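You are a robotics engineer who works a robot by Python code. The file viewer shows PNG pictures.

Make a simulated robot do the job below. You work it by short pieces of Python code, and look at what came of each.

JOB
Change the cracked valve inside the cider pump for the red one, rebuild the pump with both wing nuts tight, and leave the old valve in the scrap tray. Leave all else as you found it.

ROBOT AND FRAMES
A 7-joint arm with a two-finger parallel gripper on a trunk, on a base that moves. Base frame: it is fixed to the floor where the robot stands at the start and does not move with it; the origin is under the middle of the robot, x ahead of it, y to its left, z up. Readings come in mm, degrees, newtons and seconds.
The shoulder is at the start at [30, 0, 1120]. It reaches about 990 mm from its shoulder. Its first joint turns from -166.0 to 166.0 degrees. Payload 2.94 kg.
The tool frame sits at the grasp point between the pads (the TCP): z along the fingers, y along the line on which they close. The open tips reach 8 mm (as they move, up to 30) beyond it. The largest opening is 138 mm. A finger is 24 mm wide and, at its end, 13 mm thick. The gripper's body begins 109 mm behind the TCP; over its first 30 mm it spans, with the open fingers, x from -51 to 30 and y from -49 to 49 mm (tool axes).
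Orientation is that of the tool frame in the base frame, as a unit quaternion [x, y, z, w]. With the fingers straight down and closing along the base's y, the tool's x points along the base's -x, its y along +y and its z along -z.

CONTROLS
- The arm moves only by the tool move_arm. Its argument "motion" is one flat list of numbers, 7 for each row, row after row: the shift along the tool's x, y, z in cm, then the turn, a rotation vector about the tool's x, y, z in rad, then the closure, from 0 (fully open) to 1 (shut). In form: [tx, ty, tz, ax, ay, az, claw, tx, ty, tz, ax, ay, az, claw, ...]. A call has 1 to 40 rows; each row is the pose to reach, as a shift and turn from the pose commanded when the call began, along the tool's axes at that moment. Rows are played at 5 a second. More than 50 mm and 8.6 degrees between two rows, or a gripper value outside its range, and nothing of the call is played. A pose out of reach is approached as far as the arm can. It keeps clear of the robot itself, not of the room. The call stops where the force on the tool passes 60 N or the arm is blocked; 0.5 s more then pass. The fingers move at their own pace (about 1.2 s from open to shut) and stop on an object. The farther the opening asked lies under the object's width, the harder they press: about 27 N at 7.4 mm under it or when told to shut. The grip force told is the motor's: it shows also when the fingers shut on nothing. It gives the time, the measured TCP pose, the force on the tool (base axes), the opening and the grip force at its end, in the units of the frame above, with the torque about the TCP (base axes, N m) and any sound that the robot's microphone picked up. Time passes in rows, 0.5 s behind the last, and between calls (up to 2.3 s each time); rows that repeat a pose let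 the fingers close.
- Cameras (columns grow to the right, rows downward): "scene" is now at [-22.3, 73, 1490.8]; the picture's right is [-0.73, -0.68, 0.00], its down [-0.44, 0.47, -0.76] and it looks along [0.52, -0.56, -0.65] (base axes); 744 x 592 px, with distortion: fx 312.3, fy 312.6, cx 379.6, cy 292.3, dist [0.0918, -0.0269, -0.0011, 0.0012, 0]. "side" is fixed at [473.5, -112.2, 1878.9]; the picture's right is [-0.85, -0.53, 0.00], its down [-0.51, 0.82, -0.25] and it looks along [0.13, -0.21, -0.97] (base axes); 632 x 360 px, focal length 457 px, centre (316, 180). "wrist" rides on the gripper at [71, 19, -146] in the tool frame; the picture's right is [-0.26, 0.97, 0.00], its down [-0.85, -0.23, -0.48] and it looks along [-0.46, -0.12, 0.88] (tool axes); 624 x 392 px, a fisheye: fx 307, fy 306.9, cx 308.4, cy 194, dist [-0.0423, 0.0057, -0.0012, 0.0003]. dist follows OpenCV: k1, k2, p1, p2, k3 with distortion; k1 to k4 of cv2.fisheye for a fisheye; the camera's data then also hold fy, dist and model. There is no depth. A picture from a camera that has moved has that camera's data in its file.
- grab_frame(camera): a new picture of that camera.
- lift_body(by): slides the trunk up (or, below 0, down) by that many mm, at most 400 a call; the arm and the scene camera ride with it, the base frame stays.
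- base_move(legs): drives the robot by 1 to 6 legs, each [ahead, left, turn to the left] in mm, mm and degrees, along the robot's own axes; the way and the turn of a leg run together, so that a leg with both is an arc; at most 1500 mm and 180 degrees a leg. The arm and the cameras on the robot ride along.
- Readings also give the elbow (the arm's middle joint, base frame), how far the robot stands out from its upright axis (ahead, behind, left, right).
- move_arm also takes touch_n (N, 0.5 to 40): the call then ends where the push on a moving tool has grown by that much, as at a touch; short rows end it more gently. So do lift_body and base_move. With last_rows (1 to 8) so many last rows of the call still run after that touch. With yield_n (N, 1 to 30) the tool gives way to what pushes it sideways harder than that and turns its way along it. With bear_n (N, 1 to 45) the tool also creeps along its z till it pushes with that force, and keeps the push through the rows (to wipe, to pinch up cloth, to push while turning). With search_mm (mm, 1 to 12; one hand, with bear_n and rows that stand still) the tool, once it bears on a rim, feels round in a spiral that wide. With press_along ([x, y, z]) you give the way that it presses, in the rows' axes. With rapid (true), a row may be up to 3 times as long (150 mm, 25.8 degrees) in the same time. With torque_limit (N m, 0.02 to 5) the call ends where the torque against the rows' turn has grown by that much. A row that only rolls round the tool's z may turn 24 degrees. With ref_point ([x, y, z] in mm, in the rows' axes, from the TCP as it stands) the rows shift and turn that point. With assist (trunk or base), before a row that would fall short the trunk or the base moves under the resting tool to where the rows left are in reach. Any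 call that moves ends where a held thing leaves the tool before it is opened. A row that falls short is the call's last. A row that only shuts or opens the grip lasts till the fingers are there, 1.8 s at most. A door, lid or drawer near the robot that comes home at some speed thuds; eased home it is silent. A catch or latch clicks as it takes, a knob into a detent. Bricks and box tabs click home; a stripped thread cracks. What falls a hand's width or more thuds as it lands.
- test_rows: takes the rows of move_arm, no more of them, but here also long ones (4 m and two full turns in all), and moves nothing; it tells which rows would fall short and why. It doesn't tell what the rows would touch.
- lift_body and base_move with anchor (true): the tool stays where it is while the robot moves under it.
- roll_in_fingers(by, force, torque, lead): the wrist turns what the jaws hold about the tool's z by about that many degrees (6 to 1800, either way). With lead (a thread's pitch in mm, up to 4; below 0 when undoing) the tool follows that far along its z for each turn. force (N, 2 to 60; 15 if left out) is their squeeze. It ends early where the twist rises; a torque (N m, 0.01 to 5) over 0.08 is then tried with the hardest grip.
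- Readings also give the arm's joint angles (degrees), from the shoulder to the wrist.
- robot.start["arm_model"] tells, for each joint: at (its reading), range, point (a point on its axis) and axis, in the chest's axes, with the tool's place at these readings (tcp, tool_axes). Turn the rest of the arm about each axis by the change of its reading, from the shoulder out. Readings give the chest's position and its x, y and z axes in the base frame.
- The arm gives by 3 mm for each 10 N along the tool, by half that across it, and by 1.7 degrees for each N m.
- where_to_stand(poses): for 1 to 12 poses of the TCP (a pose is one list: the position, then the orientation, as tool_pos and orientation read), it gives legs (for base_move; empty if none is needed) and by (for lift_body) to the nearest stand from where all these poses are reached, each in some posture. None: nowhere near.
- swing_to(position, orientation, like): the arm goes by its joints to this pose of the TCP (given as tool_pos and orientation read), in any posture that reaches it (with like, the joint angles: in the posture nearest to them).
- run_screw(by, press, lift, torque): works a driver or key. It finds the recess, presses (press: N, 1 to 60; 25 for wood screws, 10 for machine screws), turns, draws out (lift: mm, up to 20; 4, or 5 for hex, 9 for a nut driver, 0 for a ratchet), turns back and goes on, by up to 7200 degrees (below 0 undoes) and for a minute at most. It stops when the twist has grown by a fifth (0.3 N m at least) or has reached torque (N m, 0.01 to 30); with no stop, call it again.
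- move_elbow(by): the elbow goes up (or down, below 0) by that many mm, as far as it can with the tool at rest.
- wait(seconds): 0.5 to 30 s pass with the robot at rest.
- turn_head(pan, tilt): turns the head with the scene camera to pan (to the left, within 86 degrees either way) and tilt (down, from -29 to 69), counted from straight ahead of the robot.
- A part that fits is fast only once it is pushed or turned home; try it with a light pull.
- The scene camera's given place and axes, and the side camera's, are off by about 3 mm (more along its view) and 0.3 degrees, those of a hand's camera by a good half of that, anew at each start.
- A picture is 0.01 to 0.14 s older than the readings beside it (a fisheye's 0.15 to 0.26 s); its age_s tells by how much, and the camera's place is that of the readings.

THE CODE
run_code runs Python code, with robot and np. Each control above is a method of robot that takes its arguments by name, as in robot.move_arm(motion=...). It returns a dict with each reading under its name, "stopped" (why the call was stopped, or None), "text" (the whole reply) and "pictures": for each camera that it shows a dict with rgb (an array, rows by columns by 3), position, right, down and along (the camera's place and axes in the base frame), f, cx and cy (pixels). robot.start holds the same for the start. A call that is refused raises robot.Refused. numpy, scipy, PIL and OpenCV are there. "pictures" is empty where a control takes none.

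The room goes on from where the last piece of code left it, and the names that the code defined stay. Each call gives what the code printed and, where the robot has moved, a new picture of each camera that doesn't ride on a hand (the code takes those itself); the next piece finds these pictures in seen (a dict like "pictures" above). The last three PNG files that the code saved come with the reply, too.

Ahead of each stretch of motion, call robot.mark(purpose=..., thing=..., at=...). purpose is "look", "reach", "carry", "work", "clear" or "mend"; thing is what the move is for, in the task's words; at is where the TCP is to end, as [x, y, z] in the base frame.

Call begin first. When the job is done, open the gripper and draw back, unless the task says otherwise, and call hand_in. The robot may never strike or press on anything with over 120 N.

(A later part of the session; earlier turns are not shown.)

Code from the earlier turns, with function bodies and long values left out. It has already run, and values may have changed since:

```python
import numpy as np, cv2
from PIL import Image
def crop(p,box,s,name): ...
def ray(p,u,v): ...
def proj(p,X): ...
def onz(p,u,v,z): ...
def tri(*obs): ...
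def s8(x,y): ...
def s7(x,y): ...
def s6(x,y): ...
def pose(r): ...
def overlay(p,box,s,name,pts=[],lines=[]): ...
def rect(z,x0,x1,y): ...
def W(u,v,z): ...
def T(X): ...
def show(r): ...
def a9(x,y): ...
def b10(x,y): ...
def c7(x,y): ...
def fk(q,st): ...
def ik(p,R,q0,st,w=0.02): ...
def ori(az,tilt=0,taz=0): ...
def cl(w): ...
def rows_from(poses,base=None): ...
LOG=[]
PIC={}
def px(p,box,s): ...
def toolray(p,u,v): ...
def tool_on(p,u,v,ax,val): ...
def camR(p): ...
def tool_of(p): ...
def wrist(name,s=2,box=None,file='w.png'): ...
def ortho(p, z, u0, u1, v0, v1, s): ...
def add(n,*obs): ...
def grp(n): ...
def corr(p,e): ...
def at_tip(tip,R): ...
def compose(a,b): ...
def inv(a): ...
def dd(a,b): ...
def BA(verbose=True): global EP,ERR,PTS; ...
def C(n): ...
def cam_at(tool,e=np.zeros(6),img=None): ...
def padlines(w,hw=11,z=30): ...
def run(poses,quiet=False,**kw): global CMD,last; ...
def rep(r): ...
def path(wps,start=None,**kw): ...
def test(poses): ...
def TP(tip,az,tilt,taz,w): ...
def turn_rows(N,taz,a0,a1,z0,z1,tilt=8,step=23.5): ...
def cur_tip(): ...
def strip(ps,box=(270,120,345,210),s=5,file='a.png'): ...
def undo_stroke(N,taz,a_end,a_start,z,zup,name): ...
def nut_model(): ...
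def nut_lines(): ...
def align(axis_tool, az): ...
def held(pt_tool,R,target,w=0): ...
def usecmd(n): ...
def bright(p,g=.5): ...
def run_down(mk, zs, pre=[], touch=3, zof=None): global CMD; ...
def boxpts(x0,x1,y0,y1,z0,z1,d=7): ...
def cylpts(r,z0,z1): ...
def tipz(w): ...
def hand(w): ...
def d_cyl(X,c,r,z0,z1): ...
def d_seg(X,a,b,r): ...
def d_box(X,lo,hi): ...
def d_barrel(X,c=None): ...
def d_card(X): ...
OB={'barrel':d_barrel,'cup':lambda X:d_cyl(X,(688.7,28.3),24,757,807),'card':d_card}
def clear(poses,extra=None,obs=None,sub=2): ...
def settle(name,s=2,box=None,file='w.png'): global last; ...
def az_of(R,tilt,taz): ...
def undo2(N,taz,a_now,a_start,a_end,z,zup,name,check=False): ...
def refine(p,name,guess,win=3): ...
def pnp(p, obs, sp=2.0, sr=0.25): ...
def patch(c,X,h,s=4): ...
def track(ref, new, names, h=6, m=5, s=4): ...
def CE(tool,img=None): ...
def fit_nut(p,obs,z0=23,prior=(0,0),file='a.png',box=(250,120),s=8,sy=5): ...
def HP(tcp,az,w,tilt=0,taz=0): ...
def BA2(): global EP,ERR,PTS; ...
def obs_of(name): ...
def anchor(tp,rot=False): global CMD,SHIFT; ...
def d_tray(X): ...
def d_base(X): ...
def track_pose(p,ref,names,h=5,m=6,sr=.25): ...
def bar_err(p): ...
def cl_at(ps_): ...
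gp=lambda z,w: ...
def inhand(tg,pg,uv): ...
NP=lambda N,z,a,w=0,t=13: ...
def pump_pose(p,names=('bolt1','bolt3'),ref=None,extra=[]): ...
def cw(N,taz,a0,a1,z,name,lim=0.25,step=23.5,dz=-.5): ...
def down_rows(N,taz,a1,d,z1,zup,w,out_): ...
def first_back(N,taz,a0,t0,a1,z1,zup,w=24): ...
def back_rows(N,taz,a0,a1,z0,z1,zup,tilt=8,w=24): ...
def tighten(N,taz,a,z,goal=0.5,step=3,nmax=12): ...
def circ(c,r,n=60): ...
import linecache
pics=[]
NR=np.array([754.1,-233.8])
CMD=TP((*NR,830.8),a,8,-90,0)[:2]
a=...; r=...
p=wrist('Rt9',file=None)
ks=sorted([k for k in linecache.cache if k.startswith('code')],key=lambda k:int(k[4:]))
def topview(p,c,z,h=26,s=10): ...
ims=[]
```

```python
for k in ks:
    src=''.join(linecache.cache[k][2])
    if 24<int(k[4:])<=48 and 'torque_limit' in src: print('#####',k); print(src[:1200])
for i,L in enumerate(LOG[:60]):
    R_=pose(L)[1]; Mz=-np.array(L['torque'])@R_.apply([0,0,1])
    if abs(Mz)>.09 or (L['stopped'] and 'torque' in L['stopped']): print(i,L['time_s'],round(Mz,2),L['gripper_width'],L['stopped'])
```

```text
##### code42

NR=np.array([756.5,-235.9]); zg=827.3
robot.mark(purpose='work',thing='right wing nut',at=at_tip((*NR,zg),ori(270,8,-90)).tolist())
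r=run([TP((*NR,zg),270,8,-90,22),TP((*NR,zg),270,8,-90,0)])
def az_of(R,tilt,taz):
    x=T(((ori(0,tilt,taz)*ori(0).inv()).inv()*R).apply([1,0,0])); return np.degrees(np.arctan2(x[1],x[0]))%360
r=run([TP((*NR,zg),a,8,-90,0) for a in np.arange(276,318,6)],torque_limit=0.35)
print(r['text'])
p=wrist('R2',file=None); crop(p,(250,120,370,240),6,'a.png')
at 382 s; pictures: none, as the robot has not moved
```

```python
p1=[TP((*NR,830.8),a,8,-90,26),TP((NR[0],NR[1]-1.5,842),a+3,9,-90,26),TP((NR[0]-2,NR[1]-10,854),a+6,10,-90,28)]
p2=path([TP((735,-285,890),a+6,10,-90,60),TP((660,-335,960),a,8,-100,110),TP((590,-350,1010),a-5,5,-110,138)],vmax=36,start=p1[-1])
ps=p1+p2
o=clear(ps,obs=OB); print(len(ps)); test(ps)
assert min(v[0] for v in o.values())>7
robot.mark(purpose='clear',thing='right wing nut',at=[float(x) for x in ps[-1][0]])
r=run(ps); print(r['text'])
p=wrist('END',2,None,'w.png')
```

```text
clearance {'barrel': (10.0, 2, [-51.0, 4.0, -166.0]), 'cup': (228.1, 1, [-12.0, 26.0, 30.0]), 'card': (219.5, 1, [-51.0, -18.0, -118.0])}
11
every row is in reach
t 385.0 stop None | tip [ 589.6 -352.7 1011.3] az -102.0 z [ 0.03  0.08 -1.  ] | meas-cmd [-0.3 -2.6  1.3] [-0.3  0.3 -0.1] | F [-0.5 -0.2 -0.5] M [ 0.06 -0.01 -0.01] w 138.1 g 0.0 q7 -108.5
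time_s: 385.0
tool_pos: [438.4, -529.7, 1041.2]
orientation: [-0.49, 0.871, 0.016, 0.037]
contact_force: [-0.5, 0.0, -0.5]
torque: [0.05, -0.03, -0.01]
gripper_width: 138.1
grasp_force: 0.0
joint angles: [53.7, 25.1, 22.7, 92.5, -5.3, 65.4, -108.5]
elbow: [207.6, -296.5, 1433.2]
joints allow a turn about the tool's z of: [330.0, -100.0]
trunk travel left (down, up): [-340.0, 114.0]
robot x, y, heading: [111.8, -116.4, -19.2]
stands out: [534.0, 283.0, 283.0, 383.0]
chest position: [113.1, -118.6, 1120.4]
chest axes: [[0.9443, -0.3292, -0.0002], [0.3292, 0.9443, 0.0002], [0.0001, -0.0002, 1.0]]
head pan, tilt: [-8.0, 44.9]
at 385 s; pictures: scene, side, w.png
```

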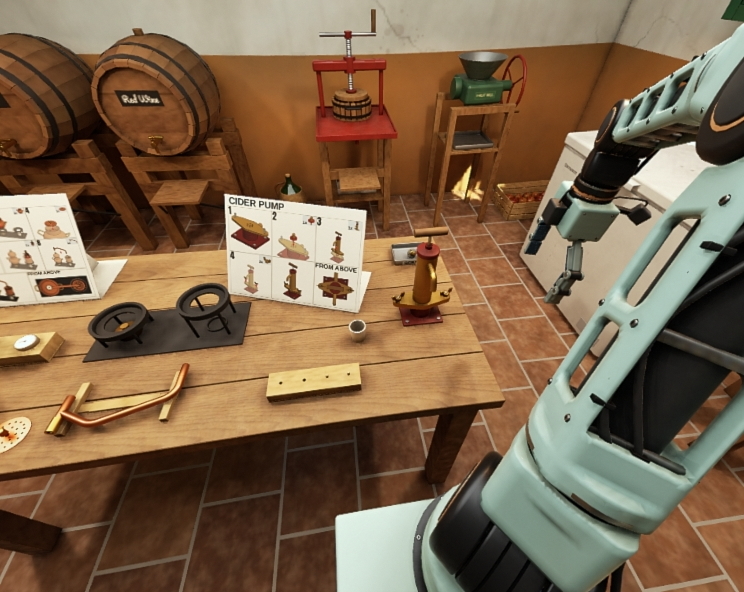

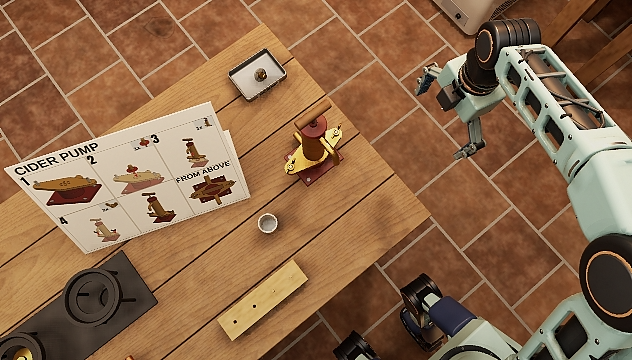

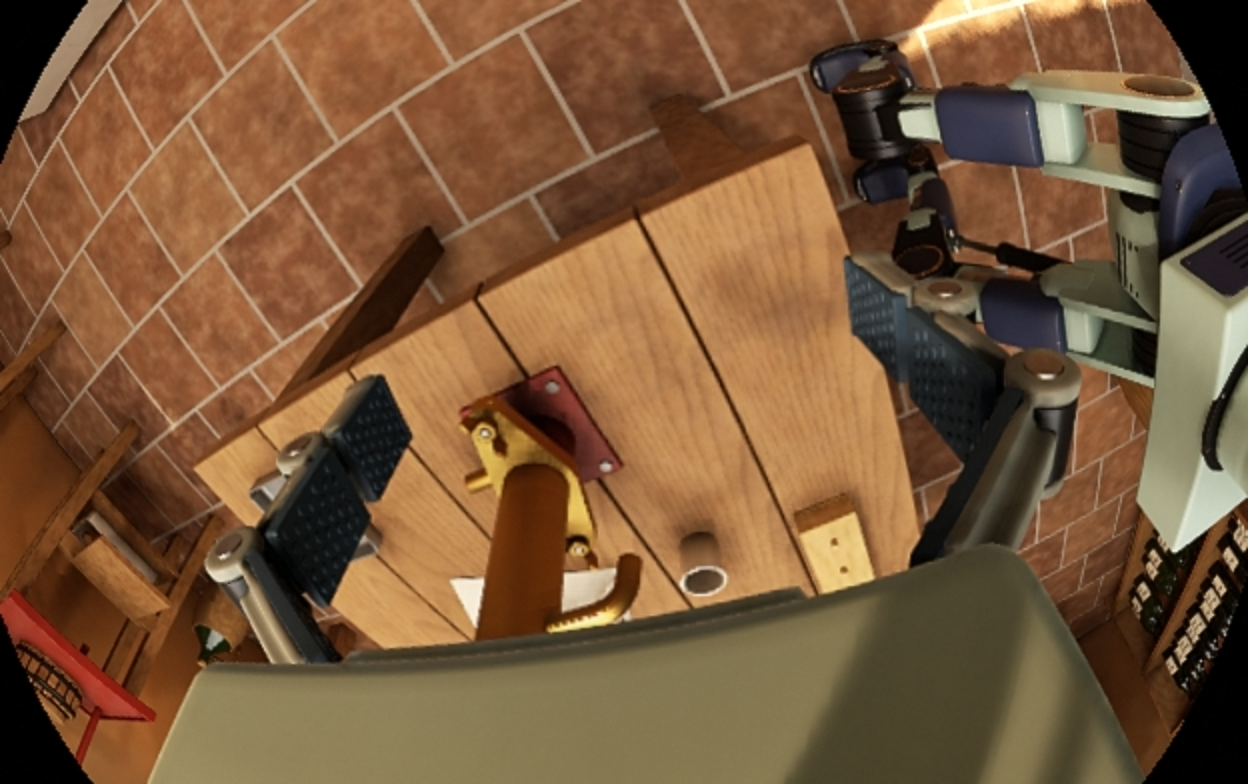

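```python
s0=robot.start['pictures']['side']['rgb']; s1=robot.grab_frame(camera='side')['pictures']['side']['rgb']
box=(0,20,440,360)
A=Image.fromarray(s0).crop(box).resize((880,680),Image.BICUBIC); B=Image.fromarray(s1).crop(box).resize((880,680),Image.BICUBIC)
W_=Image.new('RGB',(1760,680)); W_.paste(A,(0,0)); W_.paste(B,(880,0)); W_.save('a.png')
sc=robot.grab_frame(camera='scene')['pictures']['scene']; crop(sc,(335,215,475,345),7,'b.png')
crop(bright(PIC['END'],.75),(215,170,335,300),7,'c.png')
```

```text
at 385 s; pictures: a.png, b.png, c.png
```

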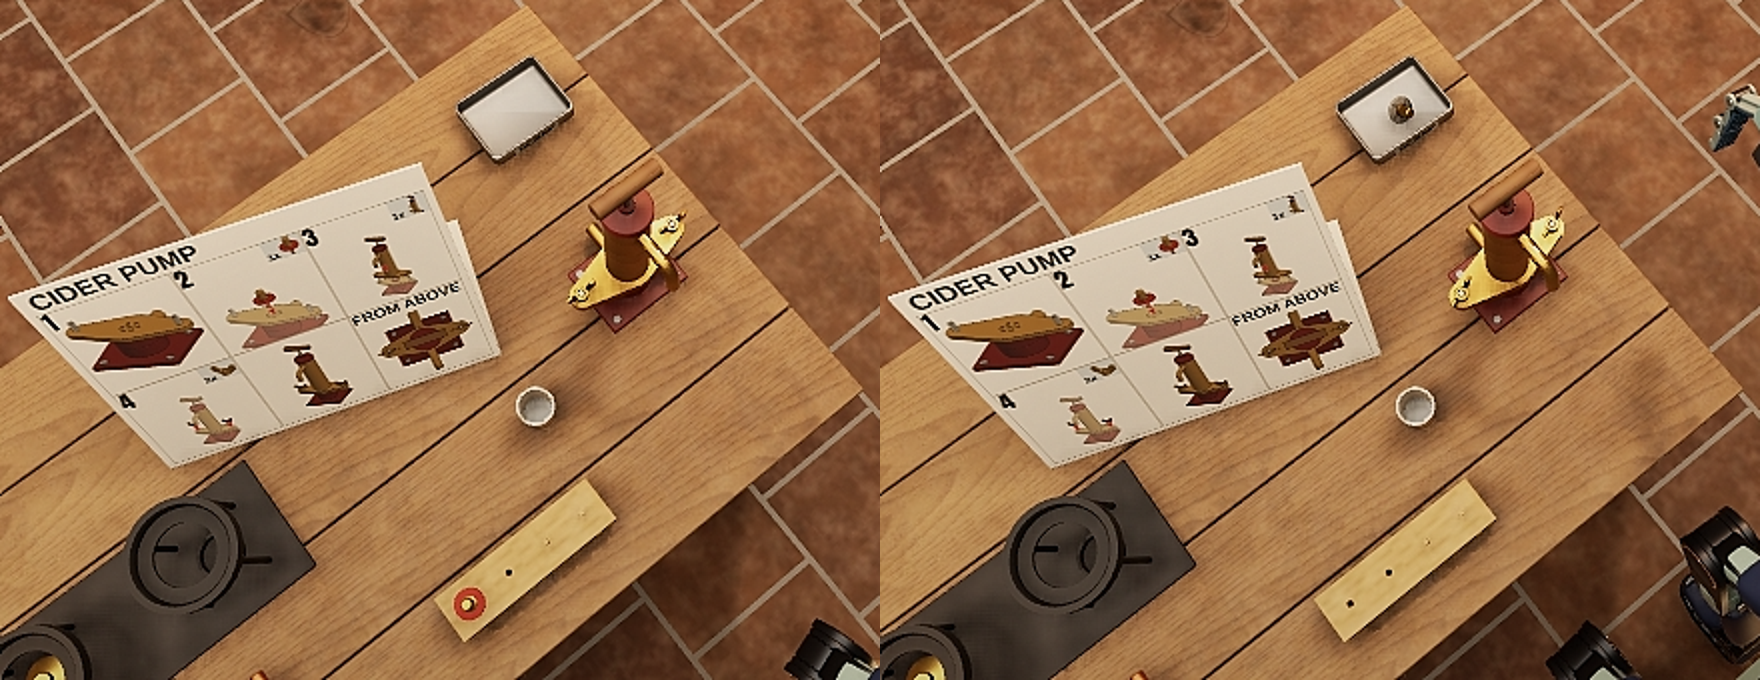

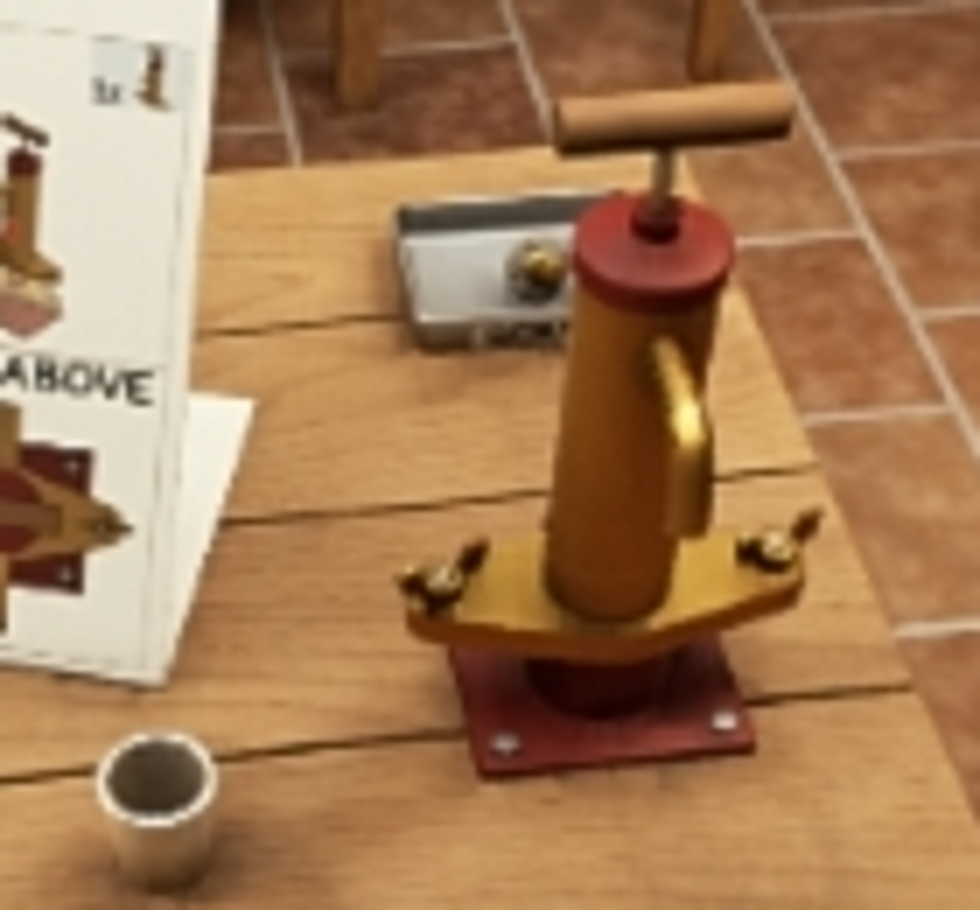

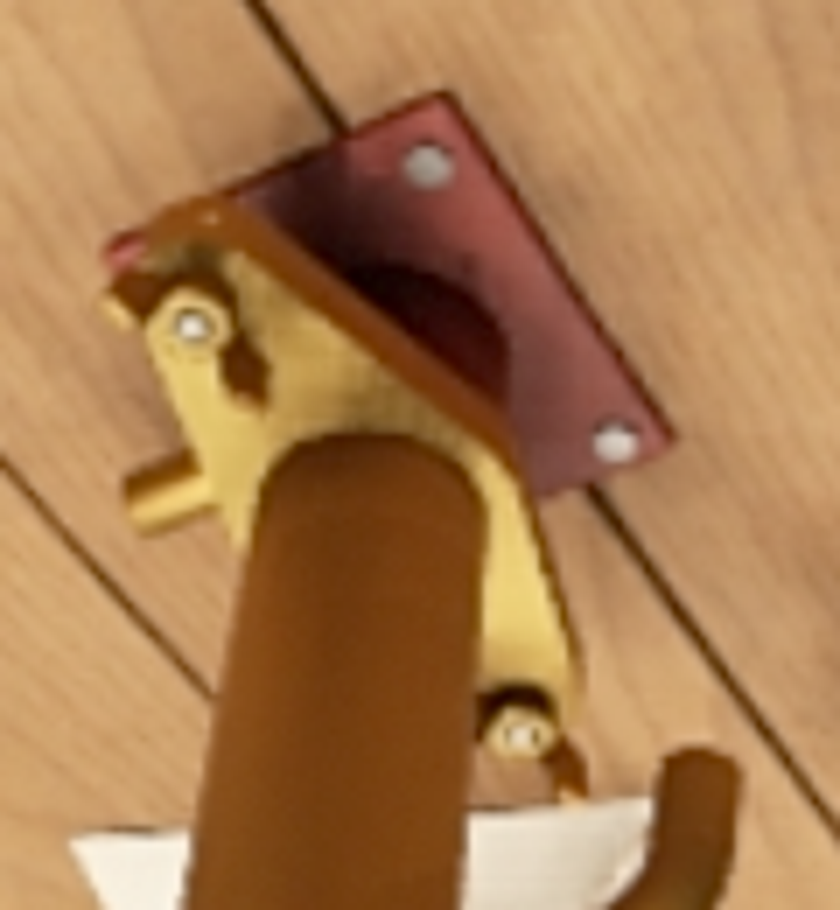

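Request:
hand_in()

```text
Handed in.
```

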